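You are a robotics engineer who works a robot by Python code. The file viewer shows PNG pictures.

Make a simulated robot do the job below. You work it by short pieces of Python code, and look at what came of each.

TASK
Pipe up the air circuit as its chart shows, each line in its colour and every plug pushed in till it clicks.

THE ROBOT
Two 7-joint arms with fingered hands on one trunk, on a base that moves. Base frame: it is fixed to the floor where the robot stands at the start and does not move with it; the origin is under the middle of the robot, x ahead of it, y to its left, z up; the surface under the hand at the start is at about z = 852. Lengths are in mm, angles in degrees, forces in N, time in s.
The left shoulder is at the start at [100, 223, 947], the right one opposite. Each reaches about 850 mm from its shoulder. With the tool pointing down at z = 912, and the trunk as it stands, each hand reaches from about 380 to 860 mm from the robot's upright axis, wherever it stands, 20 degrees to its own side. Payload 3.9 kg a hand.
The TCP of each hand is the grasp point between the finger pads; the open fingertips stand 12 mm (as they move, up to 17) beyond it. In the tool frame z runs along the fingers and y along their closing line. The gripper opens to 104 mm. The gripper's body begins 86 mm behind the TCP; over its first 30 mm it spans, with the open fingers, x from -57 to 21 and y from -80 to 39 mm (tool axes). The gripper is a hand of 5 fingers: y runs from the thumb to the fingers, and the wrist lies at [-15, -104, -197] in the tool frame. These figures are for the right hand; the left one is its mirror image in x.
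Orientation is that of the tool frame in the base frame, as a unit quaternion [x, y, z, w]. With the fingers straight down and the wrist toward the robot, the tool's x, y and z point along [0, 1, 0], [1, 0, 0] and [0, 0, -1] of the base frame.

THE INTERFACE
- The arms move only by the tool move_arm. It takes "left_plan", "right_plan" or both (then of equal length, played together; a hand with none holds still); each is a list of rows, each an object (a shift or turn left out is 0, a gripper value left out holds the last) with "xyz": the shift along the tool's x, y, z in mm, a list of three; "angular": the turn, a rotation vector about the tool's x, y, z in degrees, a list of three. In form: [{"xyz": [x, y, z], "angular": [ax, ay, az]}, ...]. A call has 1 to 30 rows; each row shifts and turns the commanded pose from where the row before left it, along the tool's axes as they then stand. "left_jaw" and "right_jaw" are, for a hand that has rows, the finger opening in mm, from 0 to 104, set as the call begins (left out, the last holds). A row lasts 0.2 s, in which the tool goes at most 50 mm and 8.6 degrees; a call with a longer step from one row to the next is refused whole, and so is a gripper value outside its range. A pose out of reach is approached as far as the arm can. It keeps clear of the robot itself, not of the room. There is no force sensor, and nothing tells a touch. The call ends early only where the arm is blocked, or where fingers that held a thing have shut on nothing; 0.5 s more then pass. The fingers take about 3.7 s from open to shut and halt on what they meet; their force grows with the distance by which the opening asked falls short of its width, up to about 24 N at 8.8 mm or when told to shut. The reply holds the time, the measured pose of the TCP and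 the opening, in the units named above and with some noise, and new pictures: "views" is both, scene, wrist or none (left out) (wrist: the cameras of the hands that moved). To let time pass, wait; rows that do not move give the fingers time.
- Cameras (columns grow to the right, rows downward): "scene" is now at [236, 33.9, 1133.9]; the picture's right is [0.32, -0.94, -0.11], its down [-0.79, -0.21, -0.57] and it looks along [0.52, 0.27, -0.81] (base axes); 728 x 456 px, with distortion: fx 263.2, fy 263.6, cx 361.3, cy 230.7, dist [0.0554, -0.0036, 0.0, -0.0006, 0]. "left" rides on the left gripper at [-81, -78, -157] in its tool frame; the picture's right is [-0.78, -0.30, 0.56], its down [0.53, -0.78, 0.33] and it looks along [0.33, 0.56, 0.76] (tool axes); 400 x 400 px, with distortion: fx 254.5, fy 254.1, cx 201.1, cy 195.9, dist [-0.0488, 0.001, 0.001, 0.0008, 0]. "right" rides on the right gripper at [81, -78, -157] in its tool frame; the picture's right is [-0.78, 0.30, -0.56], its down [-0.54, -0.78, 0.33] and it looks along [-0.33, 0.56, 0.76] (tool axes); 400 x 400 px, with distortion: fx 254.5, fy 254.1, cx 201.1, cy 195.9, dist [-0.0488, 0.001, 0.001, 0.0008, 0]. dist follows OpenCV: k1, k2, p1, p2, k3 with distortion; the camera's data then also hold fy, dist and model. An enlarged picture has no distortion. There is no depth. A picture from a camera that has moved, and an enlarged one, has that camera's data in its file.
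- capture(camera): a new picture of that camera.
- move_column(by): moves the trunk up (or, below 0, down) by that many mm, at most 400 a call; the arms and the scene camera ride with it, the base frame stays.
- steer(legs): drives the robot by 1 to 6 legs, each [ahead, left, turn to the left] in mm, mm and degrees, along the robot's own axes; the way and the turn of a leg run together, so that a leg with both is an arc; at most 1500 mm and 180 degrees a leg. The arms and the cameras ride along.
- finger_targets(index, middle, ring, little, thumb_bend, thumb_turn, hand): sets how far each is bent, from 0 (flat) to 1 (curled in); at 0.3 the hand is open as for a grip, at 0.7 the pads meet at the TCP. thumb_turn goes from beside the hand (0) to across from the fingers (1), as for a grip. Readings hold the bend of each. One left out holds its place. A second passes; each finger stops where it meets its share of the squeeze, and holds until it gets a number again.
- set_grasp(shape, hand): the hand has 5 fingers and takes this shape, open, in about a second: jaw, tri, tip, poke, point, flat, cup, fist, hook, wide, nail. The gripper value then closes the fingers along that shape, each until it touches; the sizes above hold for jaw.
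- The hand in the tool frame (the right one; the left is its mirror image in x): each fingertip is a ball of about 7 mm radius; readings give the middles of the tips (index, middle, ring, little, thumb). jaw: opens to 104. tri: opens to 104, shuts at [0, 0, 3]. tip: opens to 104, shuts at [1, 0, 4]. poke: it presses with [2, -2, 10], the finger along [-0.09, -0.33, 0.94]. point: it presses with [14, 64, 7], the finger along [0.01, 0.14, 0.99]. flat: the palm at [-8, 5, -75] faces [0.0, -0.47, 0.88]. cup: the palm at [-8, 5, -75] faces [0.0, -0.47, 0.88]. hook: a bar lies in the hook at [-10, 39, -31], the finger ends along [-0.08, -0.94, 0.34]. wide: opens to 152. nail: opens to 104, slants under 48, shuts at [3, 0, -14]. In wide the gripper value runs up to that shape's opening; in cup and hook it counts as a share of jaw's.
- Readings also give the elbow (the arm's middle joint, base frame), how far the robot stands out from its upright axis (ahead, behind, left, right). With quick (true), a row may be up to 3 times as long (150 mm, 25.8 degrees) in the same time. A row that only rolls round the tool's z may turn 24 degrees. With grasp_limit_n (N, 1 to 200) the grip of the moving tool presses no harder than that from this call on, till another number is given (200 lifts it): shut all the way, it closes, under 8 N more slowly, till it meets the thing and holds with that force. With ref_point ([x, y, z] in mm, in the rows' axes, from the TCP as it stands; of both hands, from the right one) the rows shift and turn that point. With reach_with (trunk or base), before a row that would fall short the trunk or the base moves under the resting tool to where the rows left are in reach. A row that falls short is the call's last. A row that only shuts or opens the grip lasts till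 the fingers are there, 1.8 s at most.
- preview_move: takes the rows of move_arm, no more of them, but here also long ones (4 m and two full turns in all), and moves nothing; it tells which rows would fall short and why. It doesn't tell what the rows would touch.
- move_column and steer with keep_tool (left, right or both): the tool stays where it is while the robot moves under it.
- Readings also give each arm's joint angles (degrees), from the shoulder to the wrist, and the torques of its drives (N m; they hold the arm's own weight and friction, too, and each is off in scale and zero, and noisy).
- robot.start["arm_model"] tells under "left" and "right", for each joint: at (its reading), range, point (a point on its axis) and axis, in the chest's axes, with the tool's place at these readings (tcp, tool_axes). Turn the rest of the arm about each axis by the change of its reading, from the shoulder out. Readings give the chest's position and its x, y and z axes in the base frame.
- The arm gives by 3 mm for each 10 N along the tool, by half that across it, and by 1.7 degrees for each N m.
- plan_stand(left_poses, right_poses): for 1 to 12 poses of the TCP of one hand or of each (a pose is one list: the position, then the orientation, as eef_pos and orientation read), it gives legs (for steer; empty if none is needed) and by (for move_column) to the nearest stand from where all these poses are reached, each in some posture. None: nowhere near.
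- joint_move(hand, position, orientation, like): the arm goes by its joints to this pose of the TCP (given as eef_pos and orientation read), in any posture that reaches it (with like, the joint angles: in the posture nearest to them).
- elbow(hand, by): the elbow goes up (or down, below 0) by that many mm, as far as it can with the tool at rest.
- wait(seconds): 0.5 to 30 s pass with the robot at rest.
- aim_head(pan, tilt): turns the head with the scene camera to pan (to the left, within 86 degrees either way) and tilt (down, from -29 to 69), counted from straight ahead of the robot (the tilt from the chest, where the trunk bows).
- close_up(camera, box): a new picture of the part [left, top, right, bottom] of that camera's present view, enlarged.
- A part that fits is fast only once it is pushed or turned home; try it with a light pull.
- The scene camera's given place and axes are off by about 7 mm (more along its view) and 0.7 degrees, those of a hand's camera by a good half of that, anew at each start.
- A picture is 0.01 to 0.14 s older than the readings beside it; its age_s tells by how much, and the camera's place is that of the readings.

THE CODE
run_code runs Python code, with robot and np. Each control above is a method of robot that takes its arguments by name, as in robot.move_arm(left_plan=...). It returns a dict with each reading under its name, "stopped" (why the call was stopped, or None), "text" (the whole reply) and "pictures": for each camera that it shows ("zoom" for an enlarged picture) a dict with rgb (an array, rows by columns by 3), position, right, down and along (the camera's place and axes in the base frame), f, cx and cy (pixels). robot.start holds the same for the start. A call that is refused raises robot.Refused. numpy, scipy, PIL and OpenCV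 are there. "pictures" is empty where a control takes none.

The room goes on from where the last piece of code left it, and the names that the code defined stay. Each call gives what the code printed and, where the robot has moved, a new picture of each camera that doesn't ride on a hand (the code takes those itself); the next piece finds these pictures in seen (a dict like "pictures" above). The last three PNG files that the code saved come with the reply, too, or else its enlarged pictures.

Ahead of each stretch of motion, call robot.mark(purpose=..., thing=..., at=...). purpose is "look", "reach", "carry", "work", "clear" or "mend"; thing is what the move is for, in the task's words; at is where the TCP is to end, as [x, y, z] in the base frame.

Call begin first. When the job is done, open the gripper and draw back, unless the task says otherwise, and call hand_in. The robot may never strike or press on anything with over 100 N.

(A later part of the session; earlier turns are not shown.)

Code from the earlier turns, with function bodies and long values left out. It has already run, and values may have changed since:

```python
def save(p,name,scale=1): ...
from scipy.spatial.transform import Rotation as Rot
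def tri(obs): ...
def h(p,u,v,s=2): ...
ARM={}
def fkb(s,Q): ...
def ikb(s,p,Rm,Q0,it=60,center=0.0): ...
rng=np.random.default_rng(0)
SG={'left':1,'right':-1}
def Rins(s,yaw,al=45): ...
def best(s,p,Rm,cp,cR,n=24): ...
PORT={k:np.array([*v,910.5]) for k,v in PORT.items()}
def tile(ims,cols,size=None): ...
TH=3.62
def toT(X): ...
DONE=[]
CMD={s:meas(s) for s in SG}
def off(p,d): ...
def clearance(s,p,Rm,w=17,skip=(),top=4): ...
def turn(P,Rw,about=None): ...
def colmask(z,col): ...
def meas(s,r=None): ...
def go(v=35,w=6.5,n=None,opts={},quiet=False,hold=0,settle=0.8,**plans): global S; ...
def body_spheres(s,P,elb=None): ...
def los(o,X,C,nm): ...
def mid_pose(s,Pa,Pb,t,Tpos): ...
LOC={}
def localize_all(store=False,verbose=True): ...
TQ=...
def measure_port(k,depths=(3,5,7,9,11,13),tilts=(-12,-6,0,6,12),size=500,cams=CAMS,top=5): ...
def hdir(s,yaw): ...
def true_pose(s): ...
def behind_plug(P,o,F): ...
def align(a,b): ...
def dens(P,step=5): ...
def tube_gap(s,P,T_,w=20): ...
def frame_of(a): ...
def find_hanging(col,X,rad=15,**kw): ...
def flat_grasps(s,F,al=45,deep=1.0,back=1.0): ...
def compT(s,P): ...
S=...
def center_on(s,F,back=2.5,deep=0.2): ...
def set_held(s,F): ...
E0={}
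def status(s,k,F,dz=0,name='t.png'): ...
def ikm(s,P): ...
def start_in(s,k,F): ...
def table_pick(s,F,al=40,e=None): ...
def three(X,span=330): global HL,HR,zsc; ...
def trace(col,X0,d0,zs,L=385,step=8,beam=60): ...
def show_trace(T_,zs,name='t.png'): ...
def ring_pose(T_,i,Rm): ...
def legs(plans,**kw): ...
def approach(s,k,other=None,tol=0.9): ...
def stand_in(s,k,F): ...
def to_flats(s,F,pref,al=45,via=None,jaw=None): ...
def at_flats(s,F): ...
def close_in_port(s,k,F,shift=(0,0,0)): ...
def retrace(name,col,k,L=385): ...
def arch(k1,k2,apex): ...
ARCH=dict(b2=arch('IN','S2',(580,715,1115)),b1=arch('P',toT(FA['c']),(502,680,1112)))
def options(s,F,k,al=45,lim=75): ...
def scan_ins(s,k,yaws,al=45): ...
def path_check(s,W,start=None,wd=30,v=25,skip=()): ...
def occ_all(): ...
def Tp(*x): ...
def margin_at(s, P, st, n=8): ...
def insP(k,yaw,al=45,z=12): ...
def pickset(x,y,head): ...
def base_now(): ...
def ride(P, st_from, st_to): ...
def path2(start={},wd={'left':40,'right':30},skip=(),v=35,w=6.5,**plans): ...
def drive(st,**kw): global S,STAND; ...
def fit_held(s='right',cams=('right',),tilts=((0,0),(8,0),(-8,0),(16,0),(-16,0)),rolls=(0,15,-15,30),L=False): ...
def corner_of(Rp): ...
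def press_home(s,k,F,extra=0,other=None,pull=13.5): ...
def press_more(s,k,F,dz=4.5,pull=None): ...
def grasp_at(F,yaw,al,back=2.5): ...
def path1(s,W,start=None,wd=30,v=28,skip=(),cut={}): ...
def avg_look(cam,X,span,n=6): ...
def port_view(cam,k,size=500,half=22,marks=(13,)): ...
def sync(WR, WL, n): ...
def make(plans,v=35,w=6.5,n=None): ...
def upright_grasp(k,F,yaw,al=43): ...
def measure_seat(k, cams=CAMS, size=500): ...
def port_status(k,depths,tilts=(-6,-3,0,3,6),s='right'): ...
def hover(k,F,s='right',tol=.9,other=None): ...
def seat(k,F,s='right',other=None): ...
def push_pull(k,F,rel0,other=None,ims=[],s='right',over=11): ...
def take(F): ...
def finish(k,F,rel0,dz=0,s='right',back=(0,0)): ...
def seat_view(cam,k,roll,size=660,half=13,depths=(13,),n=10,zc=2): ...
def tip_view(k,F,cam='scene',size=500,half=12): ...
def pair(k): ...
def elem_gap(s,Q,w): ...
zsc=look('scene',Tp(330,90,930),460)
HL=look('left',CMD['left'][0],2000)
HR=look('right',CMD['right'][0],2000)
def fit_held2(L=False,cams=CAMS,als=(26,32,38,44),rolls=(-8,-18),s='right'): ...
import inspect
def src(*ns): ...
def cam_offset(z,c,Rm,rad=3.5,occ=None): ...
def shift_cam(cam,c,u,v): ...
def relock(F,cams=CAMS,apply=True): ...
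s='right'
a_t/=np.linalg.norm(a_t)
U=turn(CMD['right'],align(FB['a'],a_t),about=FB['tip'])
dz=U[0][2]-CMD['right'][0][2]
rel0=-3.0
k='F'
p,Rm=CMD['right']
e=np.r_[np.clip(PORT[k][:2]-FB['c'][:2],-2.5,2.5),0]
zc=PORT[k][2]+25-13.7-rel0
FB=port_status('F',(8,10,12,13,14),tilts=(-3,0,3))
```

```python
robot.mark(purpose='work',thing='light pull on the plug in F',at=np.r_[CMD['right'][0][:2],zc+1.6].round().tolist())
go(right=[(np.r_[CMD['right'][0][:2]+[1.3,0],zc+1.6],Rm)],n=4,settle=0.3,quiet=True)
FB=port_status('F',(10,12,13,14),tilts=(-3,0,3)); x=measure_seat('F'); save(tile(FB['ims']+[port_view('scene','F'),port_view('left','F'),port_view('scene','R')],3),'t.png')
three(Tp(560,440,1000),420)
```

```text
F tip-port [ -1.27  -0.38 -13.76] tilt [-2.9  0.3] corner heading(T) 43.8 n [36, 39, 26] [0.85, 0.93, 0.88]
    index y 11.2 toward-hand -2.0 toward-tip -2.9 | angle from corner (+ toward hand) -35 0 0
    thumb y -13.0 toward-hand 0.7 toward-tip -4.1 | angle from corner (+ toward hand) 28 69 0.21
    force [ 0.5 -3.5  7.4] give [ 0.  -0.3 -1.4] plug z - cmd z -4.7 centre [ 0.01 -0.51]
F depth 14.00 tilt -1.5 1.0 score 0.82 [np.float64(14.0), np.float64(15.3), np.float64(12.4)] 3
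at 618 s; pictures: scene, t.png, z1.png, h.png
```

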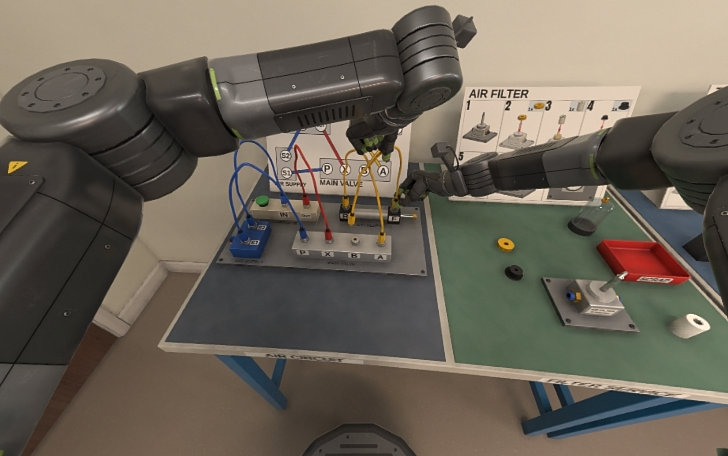

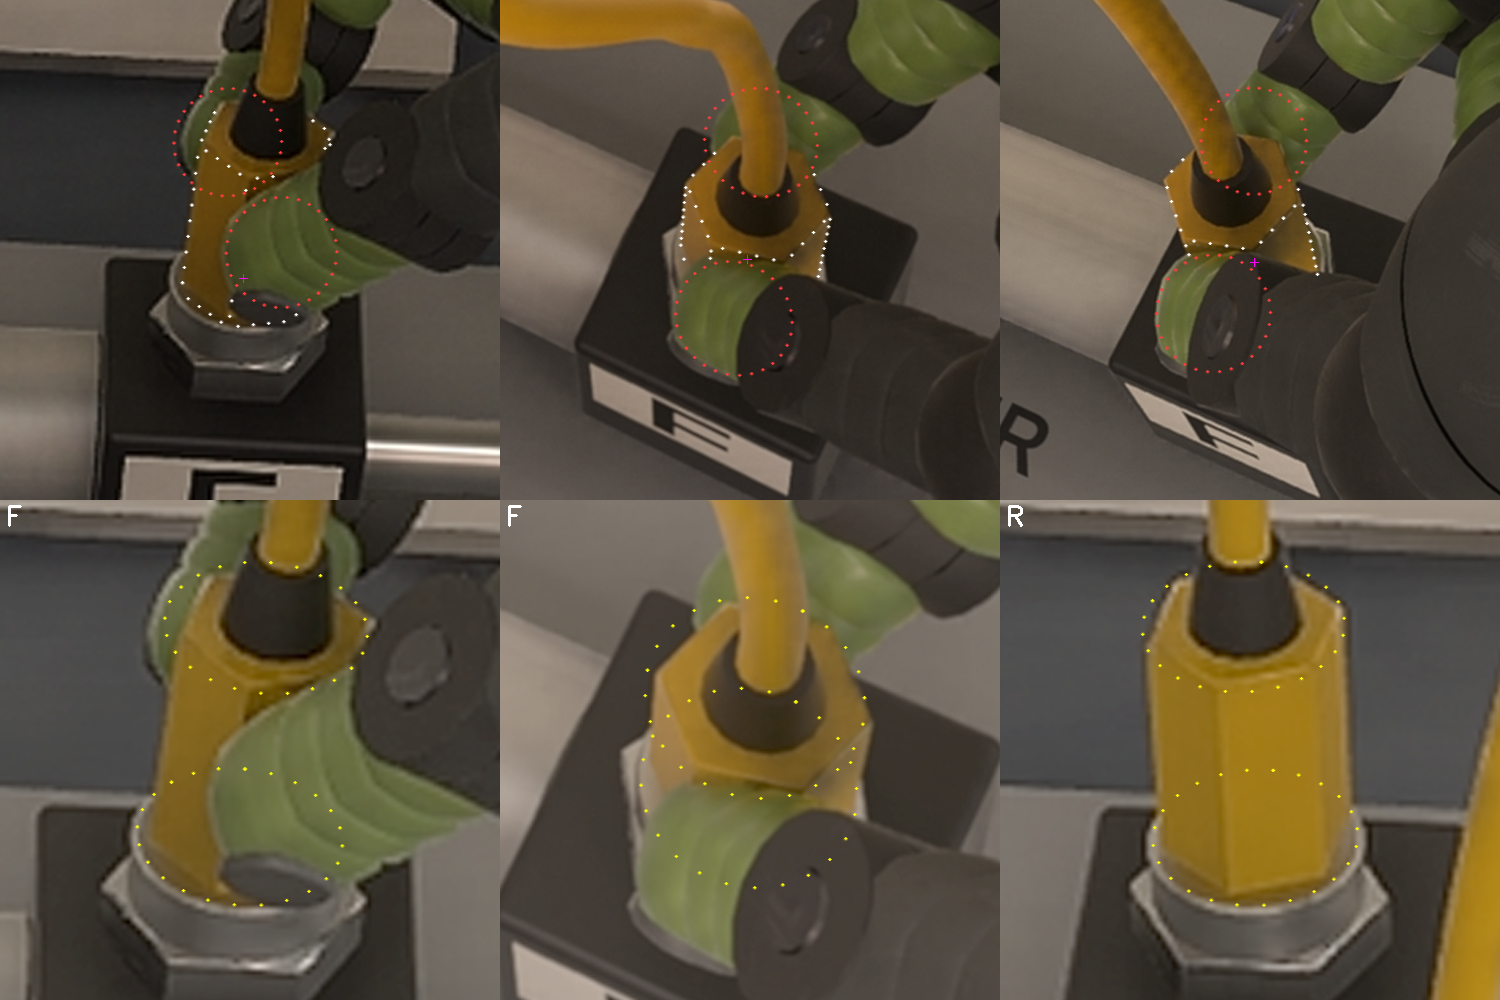

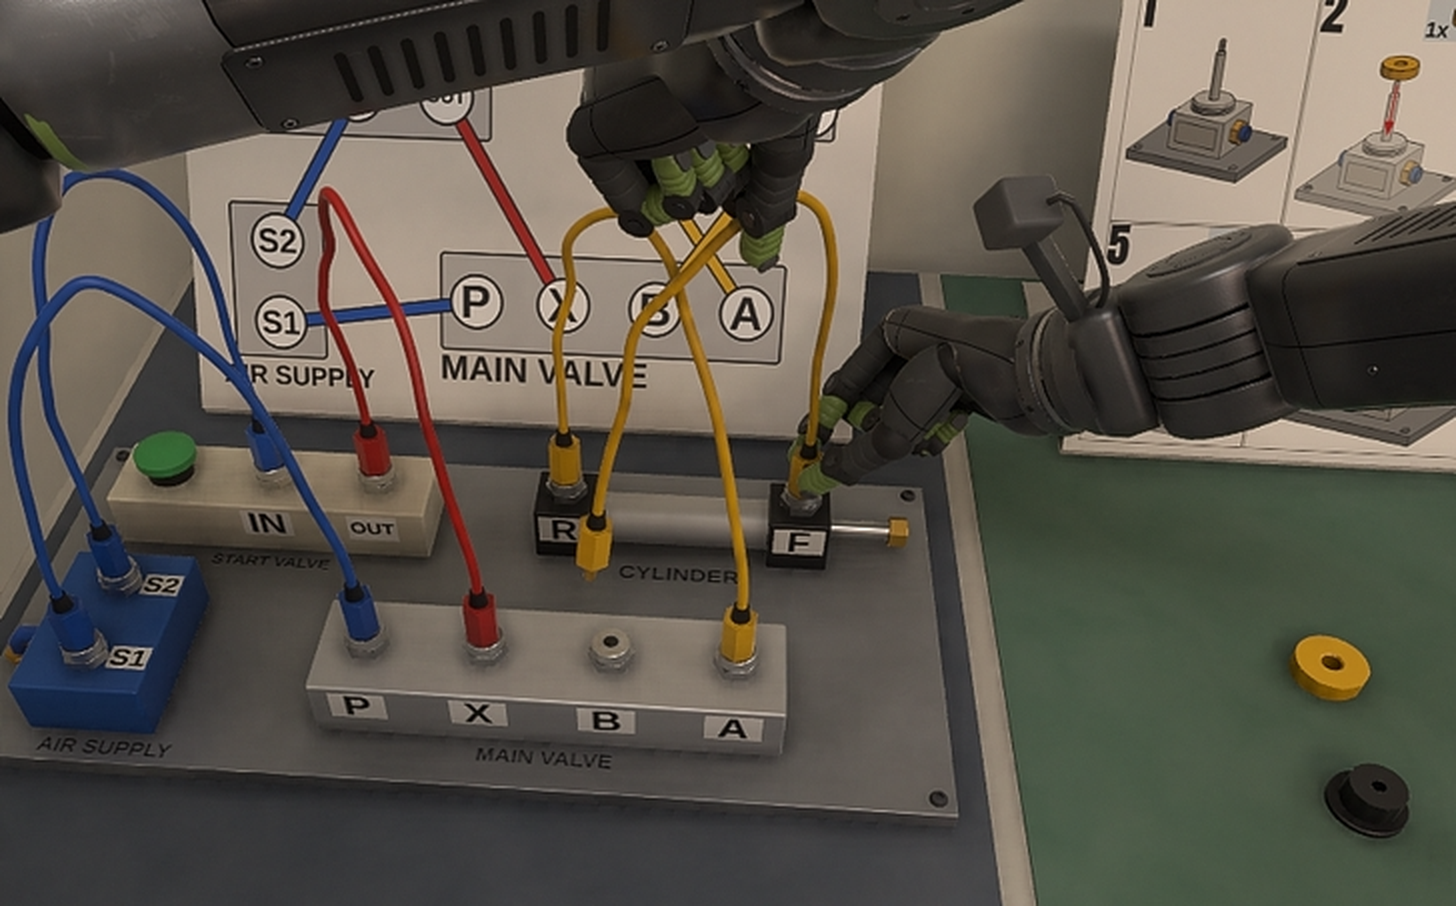

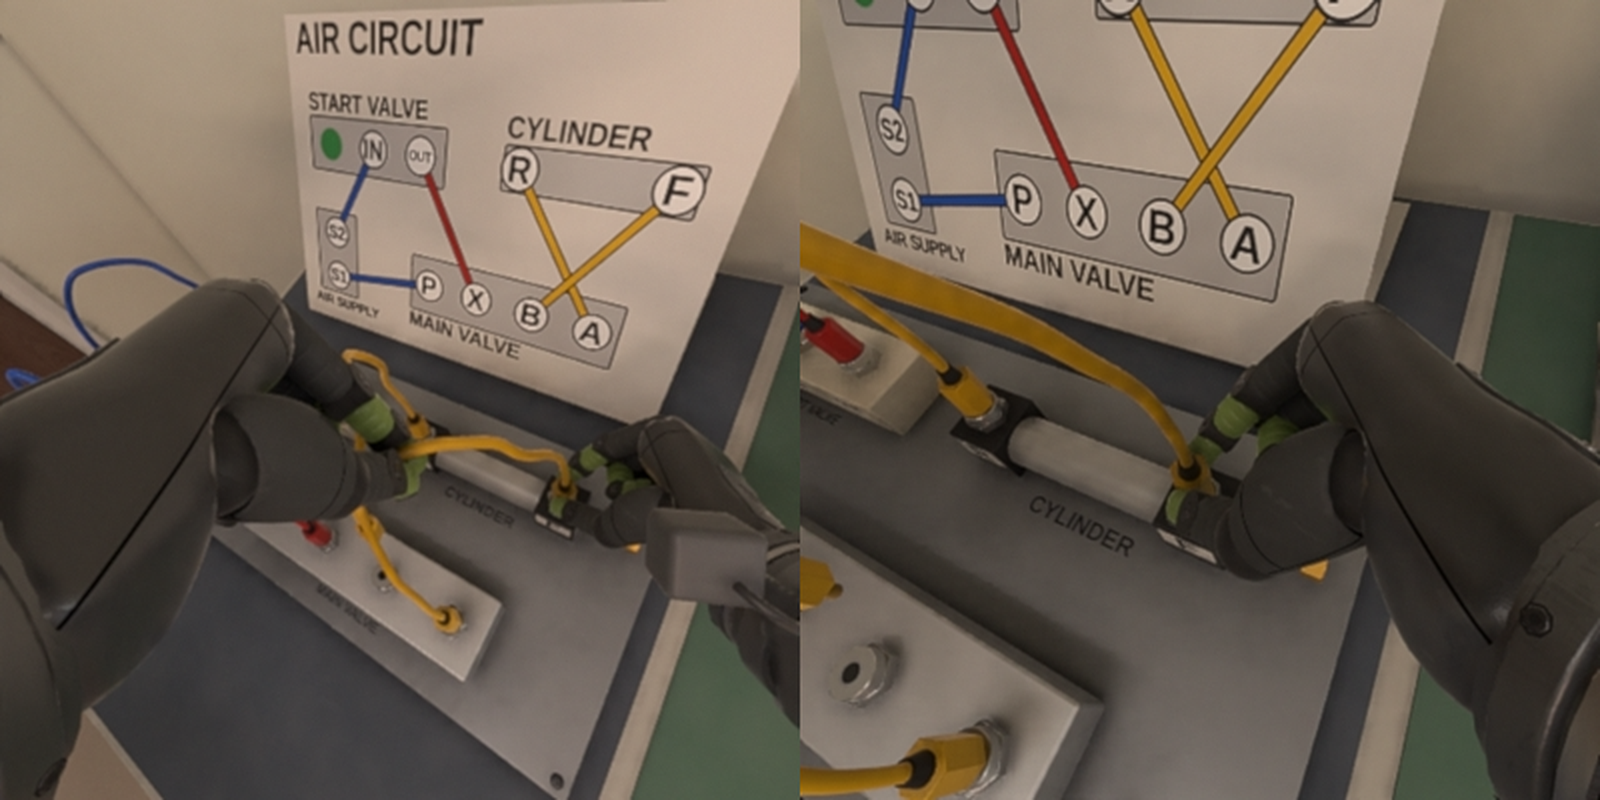

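```python
DONE.append('F')
X,e=tri([h(zsc,594,545),h(HL,370,525),h(HR,8,583)]); print('hang',toT(X).round(1),e)
FA=find_hanging('yellow' if 'yellow' in inspect.getsource(colmask) else 'y',X,rad=5); save(tile(FA['ims'],3),'t.png')
print('corner',corner_of(FA['R']))
options('right',FA,'B',al=48,lim=100)
print(toT(CMD['left'][0]),S['right_joint angles'],S['left_joint angles'])
```

```text
hang [544.8 503.  948.4] [1.16, 2.96, 2.81]
 T [542.9 502.1 953.6] axis [-0.01  0.11 -0.99] n [79, 17] [0.95, 0.73] off 0.18
corner 6.386117983450816
-83.6 grasp 50 [('thumb/X', 20.3), ('index/A', 25.6)] [('r', 17, 'thumb'), ('y1', 15, 'index')] [17, 8] 
     ins 84 [('index/A', 7.8), ('thumb/X', 17.2)] [('y1', 17, 'index')] [13, 2] (-15.5, 'forearm')
-23.6 grasp 35 [('little/A', 1.5), ('ring/A', 12.3)] [('y1', -3, 'index')] [10, 34] 
     ins 76 [('ring/A', -15.8), ('little/A', -7.1)] [('y1', -11, 'ring')] [8, 31] (-1.8, 'thumb')
36.4 grasp 4 [('thumb/A', 26.6), ('little/F', 36.3)] [('y1', -4, 'thumb')] [5, 47] 
     ins 33 [('thumb/A', 0.0), ('index/main', 18.0)] [('y1', -9, 'thumb')] [17, 46] (5.2, 'thumb')
96.4 grasp 28 [('little/R', 18.7), ('index/X', 21.1)] [('r', 24, 'index'), ('y1', 0, 'little')] [None, None] 
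     ins -1 [('index/X', 8.7), ('little/R', 10.6)] [('r', 18, 'index'), ('y1', 20, 'little')] [None, None] (16.8, 'index')
[ 562.  433. 1110.] [108.9, 23.3, -147.1, 71.4, -151.4, -17.2, -34.1] [105.5, 2.9, -85.9, 80.3, 60.4, -101.3, 124.4]
at 618 s; pictures: t.png
```

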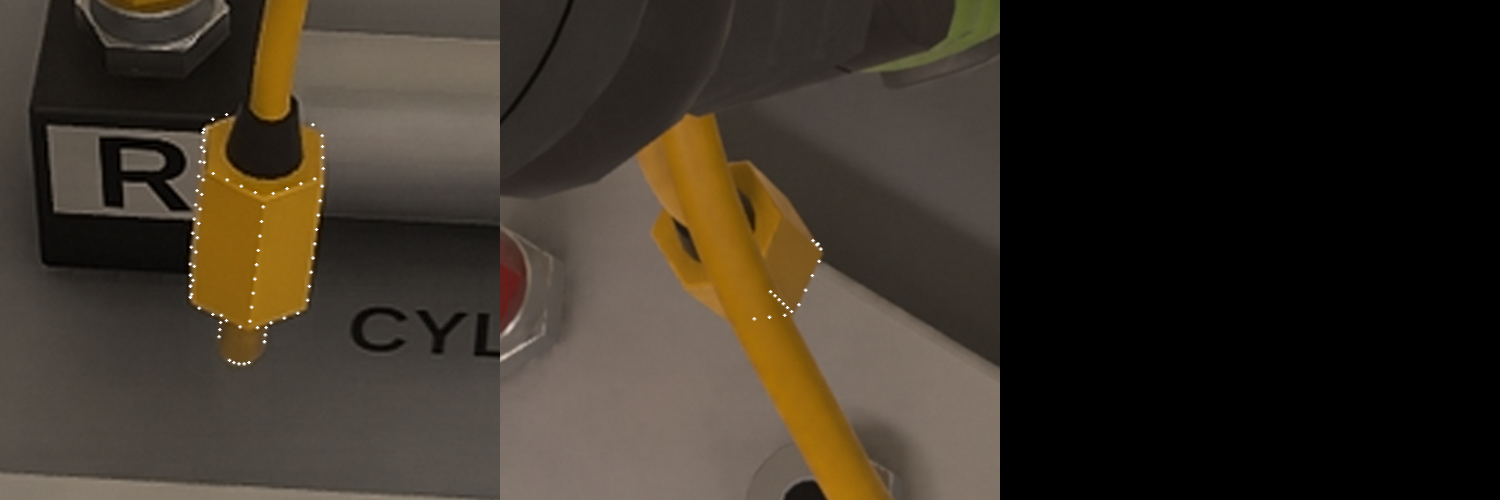

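```python
print(ARM['right']['at'],ARM['right']['rng'].tolist())
for yw in (-85,-77,-70,-62,-55):
    for al in (40,48,56):
        I=insP('B',yw,al,13); b=best('right',*I,np.array(S['chest position']),np.array(S['chest axes']).T,n=20)
        print(yw,al,clearance('right',*I,15,skip=['B'],top=2),clearance('right',*I,25,skip=['B'],top=1),[(n,*tube_gap('right',I,T_,15)) for n,T_ in ARCH.items() if tube_gap('right',I,T_,15)[0]<25],[x and (x[0],x[1]) for x in b],los(LOC['scene'][0],PORT['B']+[0,0,3],*body_spheres('right',off(I,(0,0,17)))),los(LOC['left'][0],PORT['B']+[0,0,30],*body_spheres('right',off(I,(0,0,17)))))
```

```text
[ 151.32    8.57  -67.84   82.91  -86.76  113.43 -103.83] [[-66.0, 170.0], [-23.0, 147.0], [-147.0, 147.0], [2.0, 144.0], [-164.0, 164.0], [-115.0, 115.0], [-172.0, 172.0]]
-85 40 [('index/A', 13.7), ('index/main', 18.9)] [('index/A', 10.2)] [('y1', 23, 'index')] [(11, [100, -12, -124, 86, -116, 102, 27]), (11, [101, -12, -125, 86, 66, -101, -152])] (-28.0, 'forearm') (6.5, 'index')
-85 48 [('index/A', 12.3), ('index/main', 19.0)] [('index/A', 9.4)] [('y1', 22, 'index')] [(13, [101, -10, -122, 84, -111, 100, 19]), (11, [103, -12, -124, 84, 72, -98, -160])] (-13.6, 'forearm') (6.4, 'index')
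-85 56 [('index/A', 11.8), ('mid/A', 17.3)] [('index/A', 9.1)] [('y1', 19, 'index')] [(14, [102, -9, -120, 81, -105, 99, 10]), (3, [105, -11, -124, 81, 79, -95, -169])] (-3.6, 'ring') (6.4, 'index')
-77 40 [('index/A', 8.6), ('mid/A', 14.7)] [('index/A', 5.8)] [('y1', 18, 'index')] [(15, [101, -8, -124, 93, -123, 100, 25]), (14, [103, -9, -126, 93, 60, -98, -154])] (-39.8, 'forearm') (6.5, 'index')
-77 48 [('index/A', 8.5), ('mid/A', 13.0)] [('index/A', 5.6)] [('y1', 17, 'index')] [(17, [102, -6, -121, 91, -117, 98, 16]), (10, [106, -9, -126, 91, 68, -93, -162])] (-20.7, 'forearm') (6.5, 'index')
-77 56 [('index/A', 9.6), ('mid/A', 11.3)] [('index/A', 7.0)] [('y1', 16, 'index')] [(17, [103, -6, -119, 87, -111, 97, 7]), (2, [34, -21, -39, 87, -48, -112, 112])] (-2.5, 'little') (6.4, 'index')
-70 40 [('index/A', 5.0), ('mid/A', 8.8)] [('index/A', 2.1)] [('y1', 14, 'index')] [(18, [101, -4, -124, 98, -129, 97, 22]), (16, [104, -6, -127, 98, 54, -94, -156])] (-29.8, 'forearm') (6.6, 'index')
-70 48 [('index/A', 6.5), ('mid/A', 7.5)] [('index/A', 3.8)] [('y1', 14, 'index')] [(20, [102, -3, -121, 96, -123, 95, 13]), (9, [108, -7, -127, 96, 64, -89, -163])] (-35.1, 'forearm') (6.5, 'index')
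-70 56 [('mid/A', 6.3), ('index/A', 8.8)] [('index/A', 6.3)] [('y1', 14, 'index')] [(20, [103, -3, -119, 92, -116, 94, 4]), (5, [33, -18, -40, 92, -44, -110, 107])] (-12.1, 'forearm') (6.5, 'index')
-62 40 [('mid/A', 2.2), ('index/A', 3.0)] [('index/A', 0.4)] [('y1', 11, 'index')] [(21, [101, 1, -124, 104, -137, 94, 18]), (17, [27, -6, -47, 104, -40, -97, 117])] (-16.1, 'forearm') (6.7, 'index')
-62 48 [('mid/A', 1.7), ('index/A', 5.6)] [('mid/A', 1.7)] [('y1', 11, 'index')] [(23, [102, 1, -121, 101, -130, 92, 9]), (13, [29, -10, -44, 101, -39, -102, 109])] (-28.6, 'forearm') (6.6, 'index')
-62 56 [('mid/A', 1.9), ('index/A', 8.5)] [('mid/A', 1.9)] [('y1', 11, 'mid')] [(24, [102, 1, -118, 97, -122, 91, 0]), (8, [32, -14, -41, 97, -38, -107, 102])] (-18.4, 'forearm') (6.6, 'index')
-55 40 [('mid/A', -2.6), ('index/A', 2.5)] [('mid/A', -2.6)] [('y1', 8, 'mid')] [(21, [101, 4, -125, 108, -143, 90, 15]), (22, [28, -1, -47, 107, -33, -93, 115])] (-15.7, 'thumb') (6.8, 'index')
-55 48 [('mid/A', -1.6), ('index/A', 5.4)] [('mid/A', -1.6)] [('y1', 8, 'mid')] [(26, [101, 5, -121, 105, -136, 89, 5]), (16, [30, -5, -44, 105, -32, -99, 106])] (-28.9, 'forearm') (6.7, 'index')
-55 56 [('mid/A', 0.3), ('ring/A', 4.7)] [('mid/A', 0.3)] [('y1', 8, 'mid')] [(26, [102, 5, -118, 101, -128, 89, -5]), (11, [32, -10, -41, 101, -32, -104, 98])] (-34.0, 'forearm') (5.5, 'index')
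at 618 s; pictures: none, as the robot has not moved
```

```python
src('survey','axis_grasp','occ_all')
localize_all()
LM={}; ims=[]
for k in ('A','X','P','R'):
    LM[k]=measure_port(k,depths=(13,14),tilts=(-3,0,3)); ims+=LM[k]['ims']
save(tile(ims,6),'t.png',.55)
LB=(Tp(549,433,1108),Rins('left',TH+57,70))
R0p=off(CMD['right'],(0,0,-1.6))
PRE=(Tp(*(np.array([521,498,957])+40*hdir('right',-76))),Rins('right',TH-76,52))
W=[off(R0p,22*hdir('right',8.5)+[0,0,10]),mid_pose('right',R0p,PRE,.2,(585,352,962)),mid_pose('right',R0p,PRE,.5,(500,365,968)),mid_pose('right',R0p,PRE,.82,(458,420,964)),mid_pose('right',R0p,PRE,.97,(464,470,959)),PRE]
path2(start={'right':R0p},wd={'left':0,'right':30},v=30,right=W)
```

```text
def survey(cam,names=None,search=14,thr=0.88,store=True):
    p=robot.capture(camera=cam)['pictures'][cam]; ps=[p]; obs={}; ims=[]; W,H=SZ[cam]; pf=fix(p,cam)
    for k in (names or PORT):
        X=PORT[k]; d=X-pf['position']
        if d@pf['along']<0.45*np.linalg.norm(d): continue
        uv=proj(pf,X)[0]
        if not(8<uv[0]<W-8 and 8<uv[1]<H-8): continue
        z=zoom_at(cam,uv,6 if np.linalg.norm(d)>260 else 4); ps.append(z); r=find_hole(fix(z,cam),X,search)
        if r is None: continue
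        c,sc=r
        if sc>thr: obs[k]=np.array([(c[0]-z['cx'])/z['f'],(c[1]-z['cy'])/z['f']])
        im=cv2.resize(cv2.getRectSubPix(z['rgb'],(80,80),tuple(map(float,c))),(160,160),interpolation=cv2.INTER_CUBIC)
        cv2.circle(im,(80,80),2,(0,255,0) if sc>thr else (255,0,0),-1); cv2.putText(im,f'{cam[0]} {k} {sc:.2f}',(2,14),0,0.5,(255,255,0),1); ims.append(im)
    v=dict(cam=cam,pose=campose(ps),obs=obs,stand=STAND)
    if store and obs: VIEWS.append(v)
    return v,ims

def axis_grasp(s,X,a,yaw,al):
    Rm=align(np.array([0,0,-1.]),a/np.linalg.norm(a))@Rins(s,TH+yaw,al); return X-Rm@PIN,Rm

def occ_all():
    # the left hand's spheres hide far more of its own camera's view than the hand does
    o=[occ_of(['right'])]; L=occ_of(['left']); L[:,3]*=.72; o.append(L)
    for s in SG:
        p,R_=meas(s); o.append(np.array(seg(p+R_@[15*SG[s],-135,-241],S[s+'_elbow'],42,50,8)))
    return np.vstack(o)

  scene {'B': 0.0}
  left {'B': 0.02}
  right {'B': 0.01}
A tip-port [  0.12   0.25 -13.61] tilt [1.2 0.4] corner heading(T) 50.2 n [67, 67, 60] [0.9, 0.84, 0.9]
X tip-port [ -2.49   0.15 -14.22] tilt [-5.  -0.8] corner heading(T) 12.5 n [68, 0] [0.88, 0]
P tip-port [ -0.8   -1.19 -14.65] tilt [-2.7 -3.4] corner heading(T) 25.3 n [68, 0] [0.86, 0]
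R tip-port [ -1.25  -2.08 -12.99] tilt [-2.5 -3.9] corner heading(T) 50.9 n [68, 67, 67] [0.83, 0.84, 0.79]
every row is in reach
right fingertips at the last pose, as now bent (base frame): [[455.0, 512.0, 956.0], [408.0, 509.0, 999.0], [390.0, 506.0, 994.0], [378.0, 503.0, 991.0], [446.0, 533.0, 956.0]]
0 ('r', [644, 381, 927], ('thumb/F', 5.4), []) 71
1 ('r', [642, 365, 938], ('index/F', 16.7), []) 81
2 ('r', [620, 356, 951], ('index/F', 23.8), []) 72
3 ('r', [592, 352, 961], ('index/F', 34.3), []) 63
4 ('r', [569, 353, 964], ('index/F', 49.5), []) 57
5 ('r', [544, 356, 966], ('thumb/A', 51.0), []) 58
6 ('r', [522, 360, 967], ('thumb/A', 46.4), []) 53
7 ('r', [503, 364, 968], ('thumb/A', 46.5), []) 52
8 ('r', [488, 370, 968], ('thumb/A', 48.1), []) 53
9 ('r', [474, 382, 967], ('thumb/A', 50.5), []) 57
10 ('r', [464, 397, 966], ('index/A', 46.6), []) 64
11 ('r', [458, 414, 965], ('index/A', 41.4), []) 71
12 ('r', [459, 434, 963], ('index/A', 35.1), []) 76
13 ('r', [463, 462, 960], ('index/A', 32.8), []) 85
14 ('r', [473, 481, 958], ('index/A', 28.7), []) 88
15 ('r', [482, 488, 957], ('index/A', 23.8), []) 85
at 618 s; pictures: scene, t.png
```

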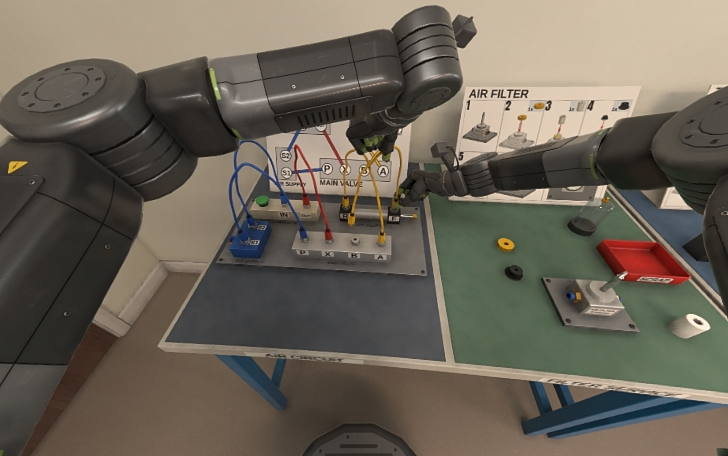

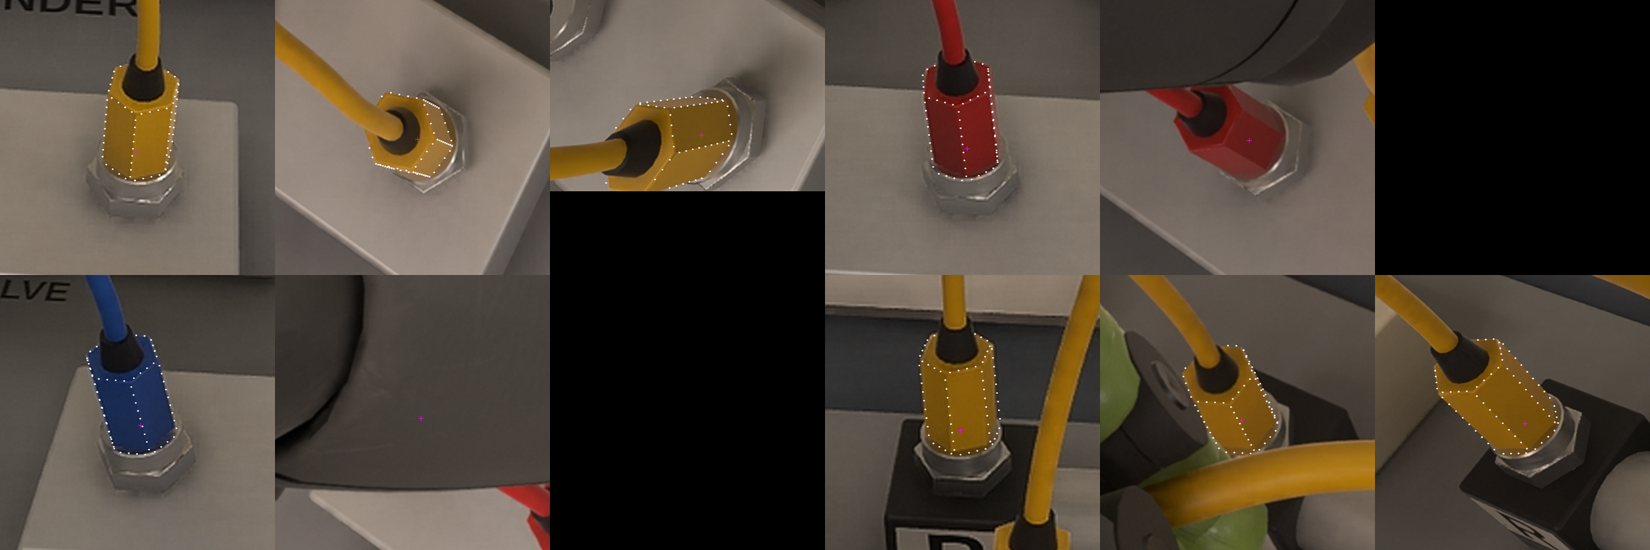

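```python
robot.mark(purpose='clear',thing='yellow plug in F',at=W[0][0].round().tolist())
ok=go(right=[R0p],n=1,hold=2,opts=dict(right_jaw=30),settle=0,quiet=True)
print(S['right_gripper_width'])
if ok and S['right_gripper_width']>22:
    robot.mark(purpose='reach',thing='hanging yellow plug for B',at=PRE[0].round().tolist())
    ok=go(right=W,left=[LB],v=28,settle=1.0)
localize_all(); three(Tp(540,470,980),420)
```

```text
29.3
right at [585.6 396.  953.9] err [ 135.2 -121.8   -3.1] (reply [ 136.6 -122.    -4.6] ) rot [ 6.   1.  73.3] w 29.3 q [ 118   33 -147   91 -154    0  -30] elb [ 310   95 1281]
left at [ 531.5  467.8 1111.3] err [10.9  1.   3.3] (reply [10.5  2.4  3. ] ) rot [-0.2 -0.3 -5.7] w 0.0 q [ 105    3  -86   80   61 -102  125] elb [ 283  709 1254]
  scene {'B': 0.0}
  left {'B': 0.0}
  right {'B': 0.02}
Traceback (most recent call last):
  File "code214", line 7, in <module>
    localize_all(); three(Tp(540,470,980),420)
                    ~~~~~^^^^^^^^^^^^^^^^^^^^^
  File "code82", line 11, in three
    save(zsc,'z1.png',2); save(np.hstack([HL['rgb'],HR['rgb']]),'h.png',2)
                                                    ~~^^^^^^^
TypeError: 'NoneType' object is not subscriptable
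at 623 s; pictures: scene, z1.png
```

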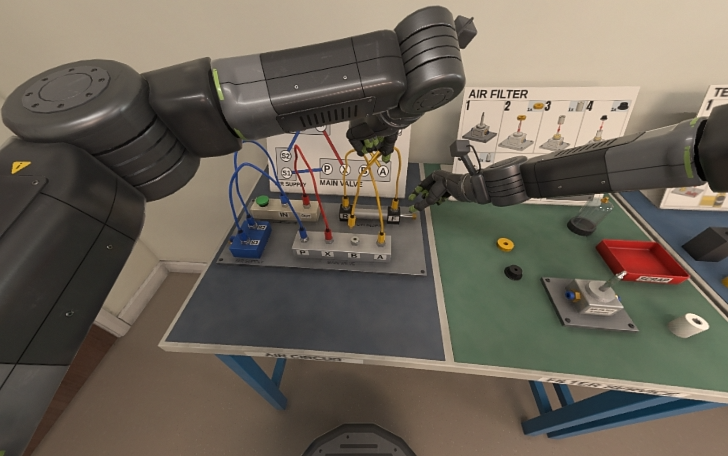

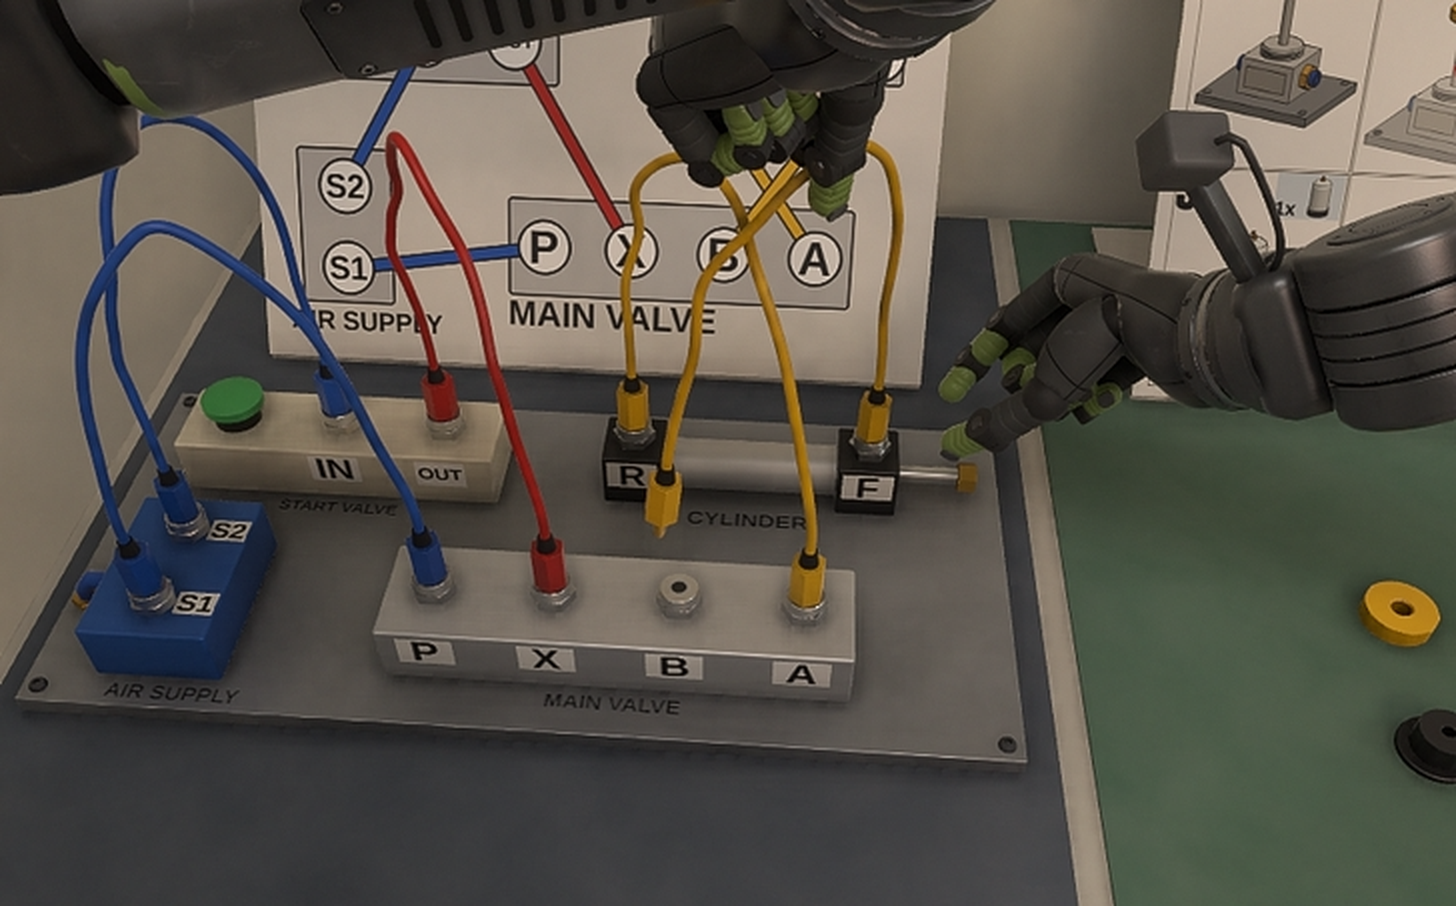

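```python
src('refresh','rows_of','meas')
print(S['text'][:1500])
r=robot.preview_move(right_plan=[{'xyz':[0,0,0]}],left_plan=[{'xyz':[0,0,0]}]); print(r['text'])
for s in SG:
    p,R_=meas(s); print(s,toT(p).round(1),(np.array(S[s+'_fingertips'])@R_.T+p).round(1))
```

```text
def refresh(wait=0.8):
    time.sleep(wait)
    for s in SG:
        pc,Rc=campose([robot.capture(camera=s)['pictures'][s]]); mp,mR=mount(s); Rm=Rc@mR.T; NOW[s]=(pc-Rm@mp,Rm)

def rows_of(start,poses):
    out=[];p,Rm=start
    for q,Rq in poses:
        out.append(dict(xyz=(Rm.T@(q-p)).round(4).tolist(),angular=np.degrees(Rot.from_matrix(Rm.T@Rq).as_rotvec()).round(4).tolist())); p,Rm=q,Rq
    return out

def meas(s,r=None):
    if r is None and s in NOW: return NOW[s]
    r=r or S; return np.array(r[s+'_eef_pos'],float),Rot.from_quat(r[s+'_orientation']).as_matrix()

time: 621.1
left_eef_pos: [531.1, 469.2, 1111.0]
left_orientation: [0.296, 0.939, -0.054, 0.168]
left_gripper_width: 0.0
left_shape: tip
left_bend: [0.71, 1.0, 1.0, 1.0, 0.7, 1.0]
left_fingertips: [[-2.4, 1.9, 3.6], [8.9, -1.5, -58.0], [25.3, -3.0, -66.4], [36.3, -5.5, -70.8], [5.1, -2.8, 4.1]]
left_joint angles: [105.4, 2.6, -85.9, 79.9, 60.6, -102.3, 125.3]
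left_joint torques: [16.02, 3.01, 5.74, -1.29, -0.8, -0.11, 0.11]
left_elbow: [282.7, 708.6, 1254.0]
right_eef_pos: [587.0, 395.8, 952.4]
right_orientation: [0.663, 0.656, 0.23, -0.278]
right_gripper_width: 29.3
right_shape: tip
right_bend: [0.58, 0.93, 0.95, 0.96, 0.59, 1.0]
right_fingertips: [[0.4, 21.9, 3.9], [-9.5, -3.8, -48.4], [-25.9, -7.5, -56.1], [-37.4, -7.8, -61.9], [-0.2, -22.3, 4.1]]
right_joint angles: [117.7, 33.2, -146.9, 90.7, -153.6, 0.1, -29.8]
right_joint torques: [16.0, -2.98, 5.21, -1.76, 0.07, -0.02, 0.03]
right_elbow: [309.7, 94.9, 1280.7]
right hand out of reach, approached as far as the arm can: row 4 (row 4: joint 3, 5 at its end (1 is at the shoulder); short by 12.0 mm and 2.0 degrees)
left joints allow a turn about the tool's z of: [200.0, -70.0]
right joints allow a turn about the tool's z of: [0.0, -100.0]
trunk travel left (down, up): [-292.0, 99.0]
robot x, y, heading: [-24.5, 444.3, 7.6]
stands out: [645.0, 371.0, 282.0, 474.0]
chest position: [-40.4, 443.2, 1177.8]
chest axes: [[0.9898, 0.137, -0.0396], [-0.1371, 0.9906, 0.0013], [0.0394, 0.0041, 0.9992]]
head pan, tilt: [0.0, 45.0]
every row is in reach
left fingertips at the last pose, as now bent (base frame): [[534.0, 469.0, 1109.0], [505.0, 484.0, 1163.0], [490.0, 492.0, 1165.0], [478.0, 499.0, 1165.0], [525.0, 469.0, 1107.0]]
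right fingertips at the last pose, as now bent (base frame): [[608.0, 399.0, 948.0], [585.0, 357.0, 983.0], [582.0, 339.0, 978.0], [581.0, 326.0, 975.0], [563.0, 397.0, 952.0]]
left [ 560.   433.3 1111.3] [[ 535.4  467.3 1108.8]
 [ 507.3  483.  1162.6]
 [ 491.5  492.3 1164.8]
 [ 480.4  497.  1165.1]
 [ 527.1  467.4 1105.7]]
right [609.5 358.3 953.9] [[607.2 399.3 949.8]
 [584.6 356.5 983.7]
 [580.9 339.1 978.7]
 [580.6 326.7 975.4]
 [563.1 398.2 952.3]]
at 623 s; pictures: scene
```

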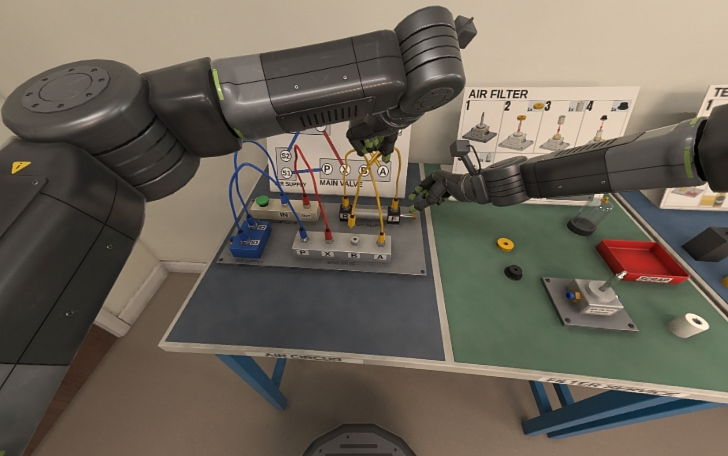

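```python
import re
def cmd_pose(s):
    A=[];B=[]; tips=np.array(S[s+'_fingertips'])
    for i in range(8):
        d=rng.normal(0,1,3); d*=250/np.linalg.norm(d)
        t=robot.preview_move(**{s+'_plan':[{'xyz':d.round(3).tolist()}]})['text']; m=re.search(s+r' fingertips at the last pose[^:]*: (\[\[.*\]\])',t)
        A+=list(tips+d); B+=eval(m.group(1))
    A=np.array(A);B=np.array(B); R_=Rot.align_vectors(B-B.mean(0),A-A.mean(0))[0].as_matrix(); p=B.mean(0)-R_@A.mean(0)
    print(s,'res',np.abs(A@R_.T+p-B).max().round(2),'meas-cmd',(meas(s)[0]-p).round(1),np.degrees(Rot.from_matrix(meas(s)[1]@R_.T).as_rotvec()).round(1)); return p,R_
for s in SG: CMD[s]=cmd_pose(s)
cR=np.array(S['chest axes']).T; P_,R_,pts,axs=fkb('right',np.array(S['right_joint angles'])); print([toT(cR@a) for a in axs[0]])
print('tool axes',[toT(CMD['right'][1][:,i]) for i in range(3)]); print('to PRE',toT(np.degrees(Rot.from_matrix(PRE[1]@CMD['right'][1].T).as_rotvec())))
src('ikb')
```

```text
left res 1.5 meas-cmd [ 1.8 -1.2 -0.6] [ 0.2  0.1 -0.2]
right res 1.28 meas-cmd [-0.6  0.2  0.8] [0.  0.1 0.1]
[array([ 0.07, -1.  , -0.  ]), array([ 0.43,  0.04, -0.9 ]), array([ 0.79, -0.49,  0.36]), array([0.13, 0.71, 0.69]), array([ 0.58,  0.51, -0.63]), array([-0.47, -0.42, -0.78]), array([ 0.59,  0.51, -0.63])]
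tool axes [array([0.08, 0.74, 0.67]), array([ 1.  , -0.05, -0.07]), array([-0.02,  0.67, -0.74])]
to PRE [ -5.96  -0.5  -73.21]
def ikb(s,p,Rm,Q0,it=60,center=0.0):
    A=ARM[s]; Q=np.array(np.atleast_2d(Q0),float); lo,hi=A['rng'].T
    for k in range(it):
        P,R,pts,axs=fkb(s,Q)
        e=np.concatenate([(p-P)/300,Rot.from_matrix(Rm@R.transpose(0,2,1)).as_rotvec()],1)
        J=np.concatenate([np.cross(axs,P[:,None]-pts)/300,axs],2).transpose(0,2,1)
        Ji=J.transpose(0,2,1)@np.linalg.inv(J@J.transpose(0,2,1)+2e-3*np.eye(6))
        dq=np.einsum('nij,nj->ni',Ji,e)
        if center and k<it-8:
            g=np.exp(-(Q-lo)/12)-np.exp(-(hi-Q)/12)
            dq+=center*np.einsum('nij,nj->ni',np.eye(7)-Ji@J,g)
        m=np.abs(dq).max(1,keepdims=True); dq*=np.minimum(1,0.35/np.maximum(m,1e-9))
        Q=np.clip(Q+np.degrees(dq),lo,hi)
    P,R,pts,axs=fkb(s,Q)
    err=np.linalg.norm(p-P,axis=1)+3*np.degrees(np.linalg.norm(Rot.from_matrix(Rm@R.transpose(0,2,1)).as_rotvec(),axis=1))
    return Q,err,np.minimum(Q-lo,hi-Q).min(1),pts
at 623 s; pictures: scene
```

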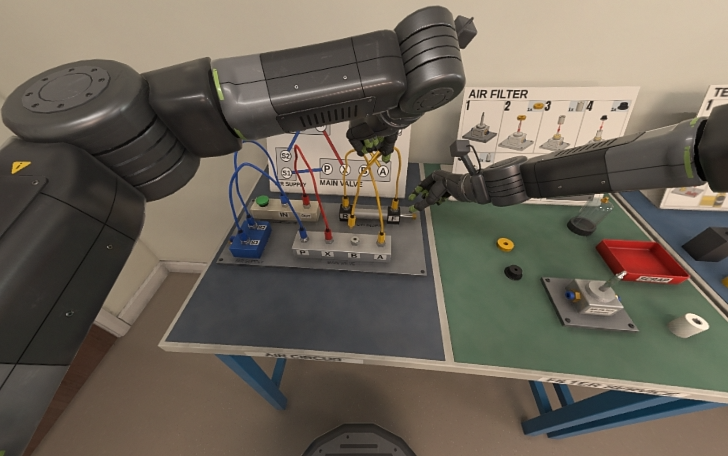

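```python
R0p=CMD['right']; a6=cR@axs[0][5]
W1=(Tp(597,353,959),Rot.from_rotvec(np.radians(16)*(a6*.5+np.array([0,0,-.55]))).as_matrix()@R0p[1])
W=[W1,mid_pose('right',W1,PRE,.45,(510,362,968)),mid_pose('right',W1,PRE,.8,(458,420,964)),mid_pose('right',W1,PRE,.97,(464,470,959)),PRE]
M=make(dict(right=W,left=[LB]),v=26,w=5.5); q=np.array(S['right_joint angles']); cp=np.array(S['chest position'])
for P_ in M['right']:
    Q,err,mar,pts_=ikb('right',cR.T@(P_[0]-cp),cR.T@P_[1],q,it=12,center=.03); q=Q[0]; print(q.round(),err.round(1))
path2(wd={'left':0,'right':30},v=None,**M)
```

```text
[ 118.   33. -146.   92. -152.    4.  -31.] [0.]
[ 118.   35. -145.   96. -150.   11.  -32.] [0.]
[ 118.   36. -141.  101. -149.   21.  -32.] [0.]
[ 117.   37. -138.  105. -149.   31.  -31.] [0.]
[ 116.   38. -135.  110. -148.   41.  -28.] [0.]
[ 115.   38. -133.  115. -148.   51.  -23.] [0.]
[ 115.   37. -131.  120. -147.   61.  -18.] [0.]
[ 114.   35. -129.  124. -144.   71.  -13.] [0.]
[ 113.   32. -126.  126. -141.   79.   -7.] [0.]
[ 111.   26. -123.  127. -137.   88.   -0.] [0.]
[ 109.   20. -120.  126. -131.   95.    6.] [0.]
[ 107.   13. -117.  122. -125.  101.   11.] [0.]
[ 105.    7. -115.  115. -120.  104.   14.] [0.]
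[ 104.    1. -114.  107. -116.  106.   16.] [0.]
[ 103.   -2. -114.  101. -114.  105.   15.] [0.]
[ 104.   -3. -114.   98. -114.  104.   14.] [0.]
every row is in reach
left fingertips at the last pose, as now bent (base frame): [[525.0, 466.0, 1105.0], [495.0, 478.0, 1159.0], [479.0, 485.0, 1161.0], [467.0, 491.0, 1162.0], [516.0, 465.0, 1103.0]]
right fingertips at the last pose, as now bent (base frame): [[459.0, 497.0, 954.0], [414.0, 510.0, 989.0], [397.0, 508.0, 986.0], [384.0, 505.0, 983.0], [445.0, 540.0, 954.0]]
0 ('r', [610, 357, 954], ('index/F', 24.2), []) ('l', [558, 435, 1112], '', []) 65
1 ('r', [607, 355, 956], ('index/F', 28.1), []) ('l', [557, 434, 1112], '', []) 57
2 ('r', [602, 353, 958], ('index/F', 32.7), []) ('l', [557, 434, 1111], '', []) 47
3 ('r', [594, 353, 960], ('index/F', 37.0), []) ('l', [556, 434, 1111], '', []) 37
4 ('r', [581, 354, 962], ('index/F', 44.9), []) ('l', [556, 434, 1111], '', []) 32
5 ('r', [561, 356, 964], ('thumb/A', 48.8), []) ('l', [555, 434, 1110], '', [('y1', 24, 'index')]) 34
6 ('r', [539, 358, 967], ('thumb/A', 43.8), []) ('l', [554, 434, 1110], '', [('y1', 24, 'index')]) 38
7 ('r', [518, 361, 968], ('thumb/A', 41.1), []) ('l', [554, 434, 1110], '', [('y1', 24, 'index')]) 37
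8 ('r', [501, 365, 968], ('thumb/A', 41.5), []) ('l', [553, 434, 1110], '', [('y1', 24, 'index')]) 40
9 ('r', [482, 378, 967], ('thumb/A', 43.4), []) ('l', [552, 434, 1109], '', [('y1', 24, 'index')]) 47
10 ('r', [466, 396, 966], ('index/A', 48.2), []) ('l', [552, 433, 1109], '', [('y1', 24, 'index')]) 59
11 ('r', [458, 416, 964], ('index/A', 42.0), []) ('l', [551, 433, 1109], '', [('y1', 24, 'index')]) 65
12 ('r', [460, 440, 962], ('index/A', 35.1), []) ('l', [550, 433, 1109], '', [('y1', 24, 'index')]) 69
13 ('r', [463, 466, 959], ('index/A', 33.2), []) ('l', [550, 433, 1108], '', [('y1', 24, 'index')]) 76
14 ('r', [474, 482, 958], ('index/A', 28.4), []) ('l', [549, 433, 1108], '', [('y1', 24, 'index')]) 78
15 ('r', [482, 488, 957], ('index/A', 23.8), []) ('l', [549, 433, 1108], '', [('y1', 24, 'index')]) 77
at 623 s; pictures: scene
```

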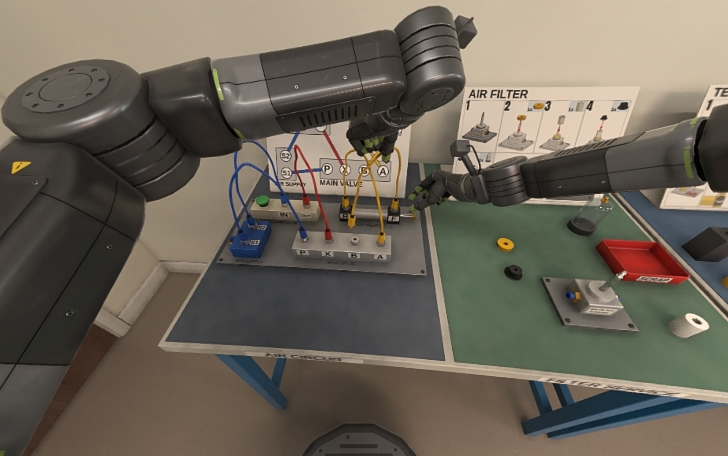

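```python
_go0=go
def go(*a,**kw):
    ok=_go0(*a,**kw)
    if 'out of reach' in S['text']:
        print([l for l in S['text'].split('\n') if 'out of reach' in l]); ok=False
        for s in SG:
            if s in kw: CMD[s]=cmd_pose(s)
    return ok
robot.mark(purpose='reach',thing='hanging yellow plug for B',at=PRE[0].round().tolist())
ok=go(v=None,**M,settle=1.0)
localize_all(); three(Tp(540,470,980),420)
```

```text
right at [451.3 516.4 958.5] err [ 0.9 -1.4  1.5] (reply [ 1.1 -0.8  0.6] ) rot [-0.1 -0.1  0.1] w 29.3 q [ 102   -2 -112   99 -116  107   12] elb [ 345  300 1219]
left at [ 521.   464.8 1106.6] err [ 0.5 -2.  -1.4] (reply [-0.1 -0.2 -0.9] ) rot [-0.2 -0.1 -0.1] w 0.0 q [ 108    0  -89   79   65 -104  132] elb [ 281  697 1263]
  scene {}
  left {'B': 0.02}
  right {'B': 0.01}
at 629 s; pictures: scene, z1.png, h.png
```

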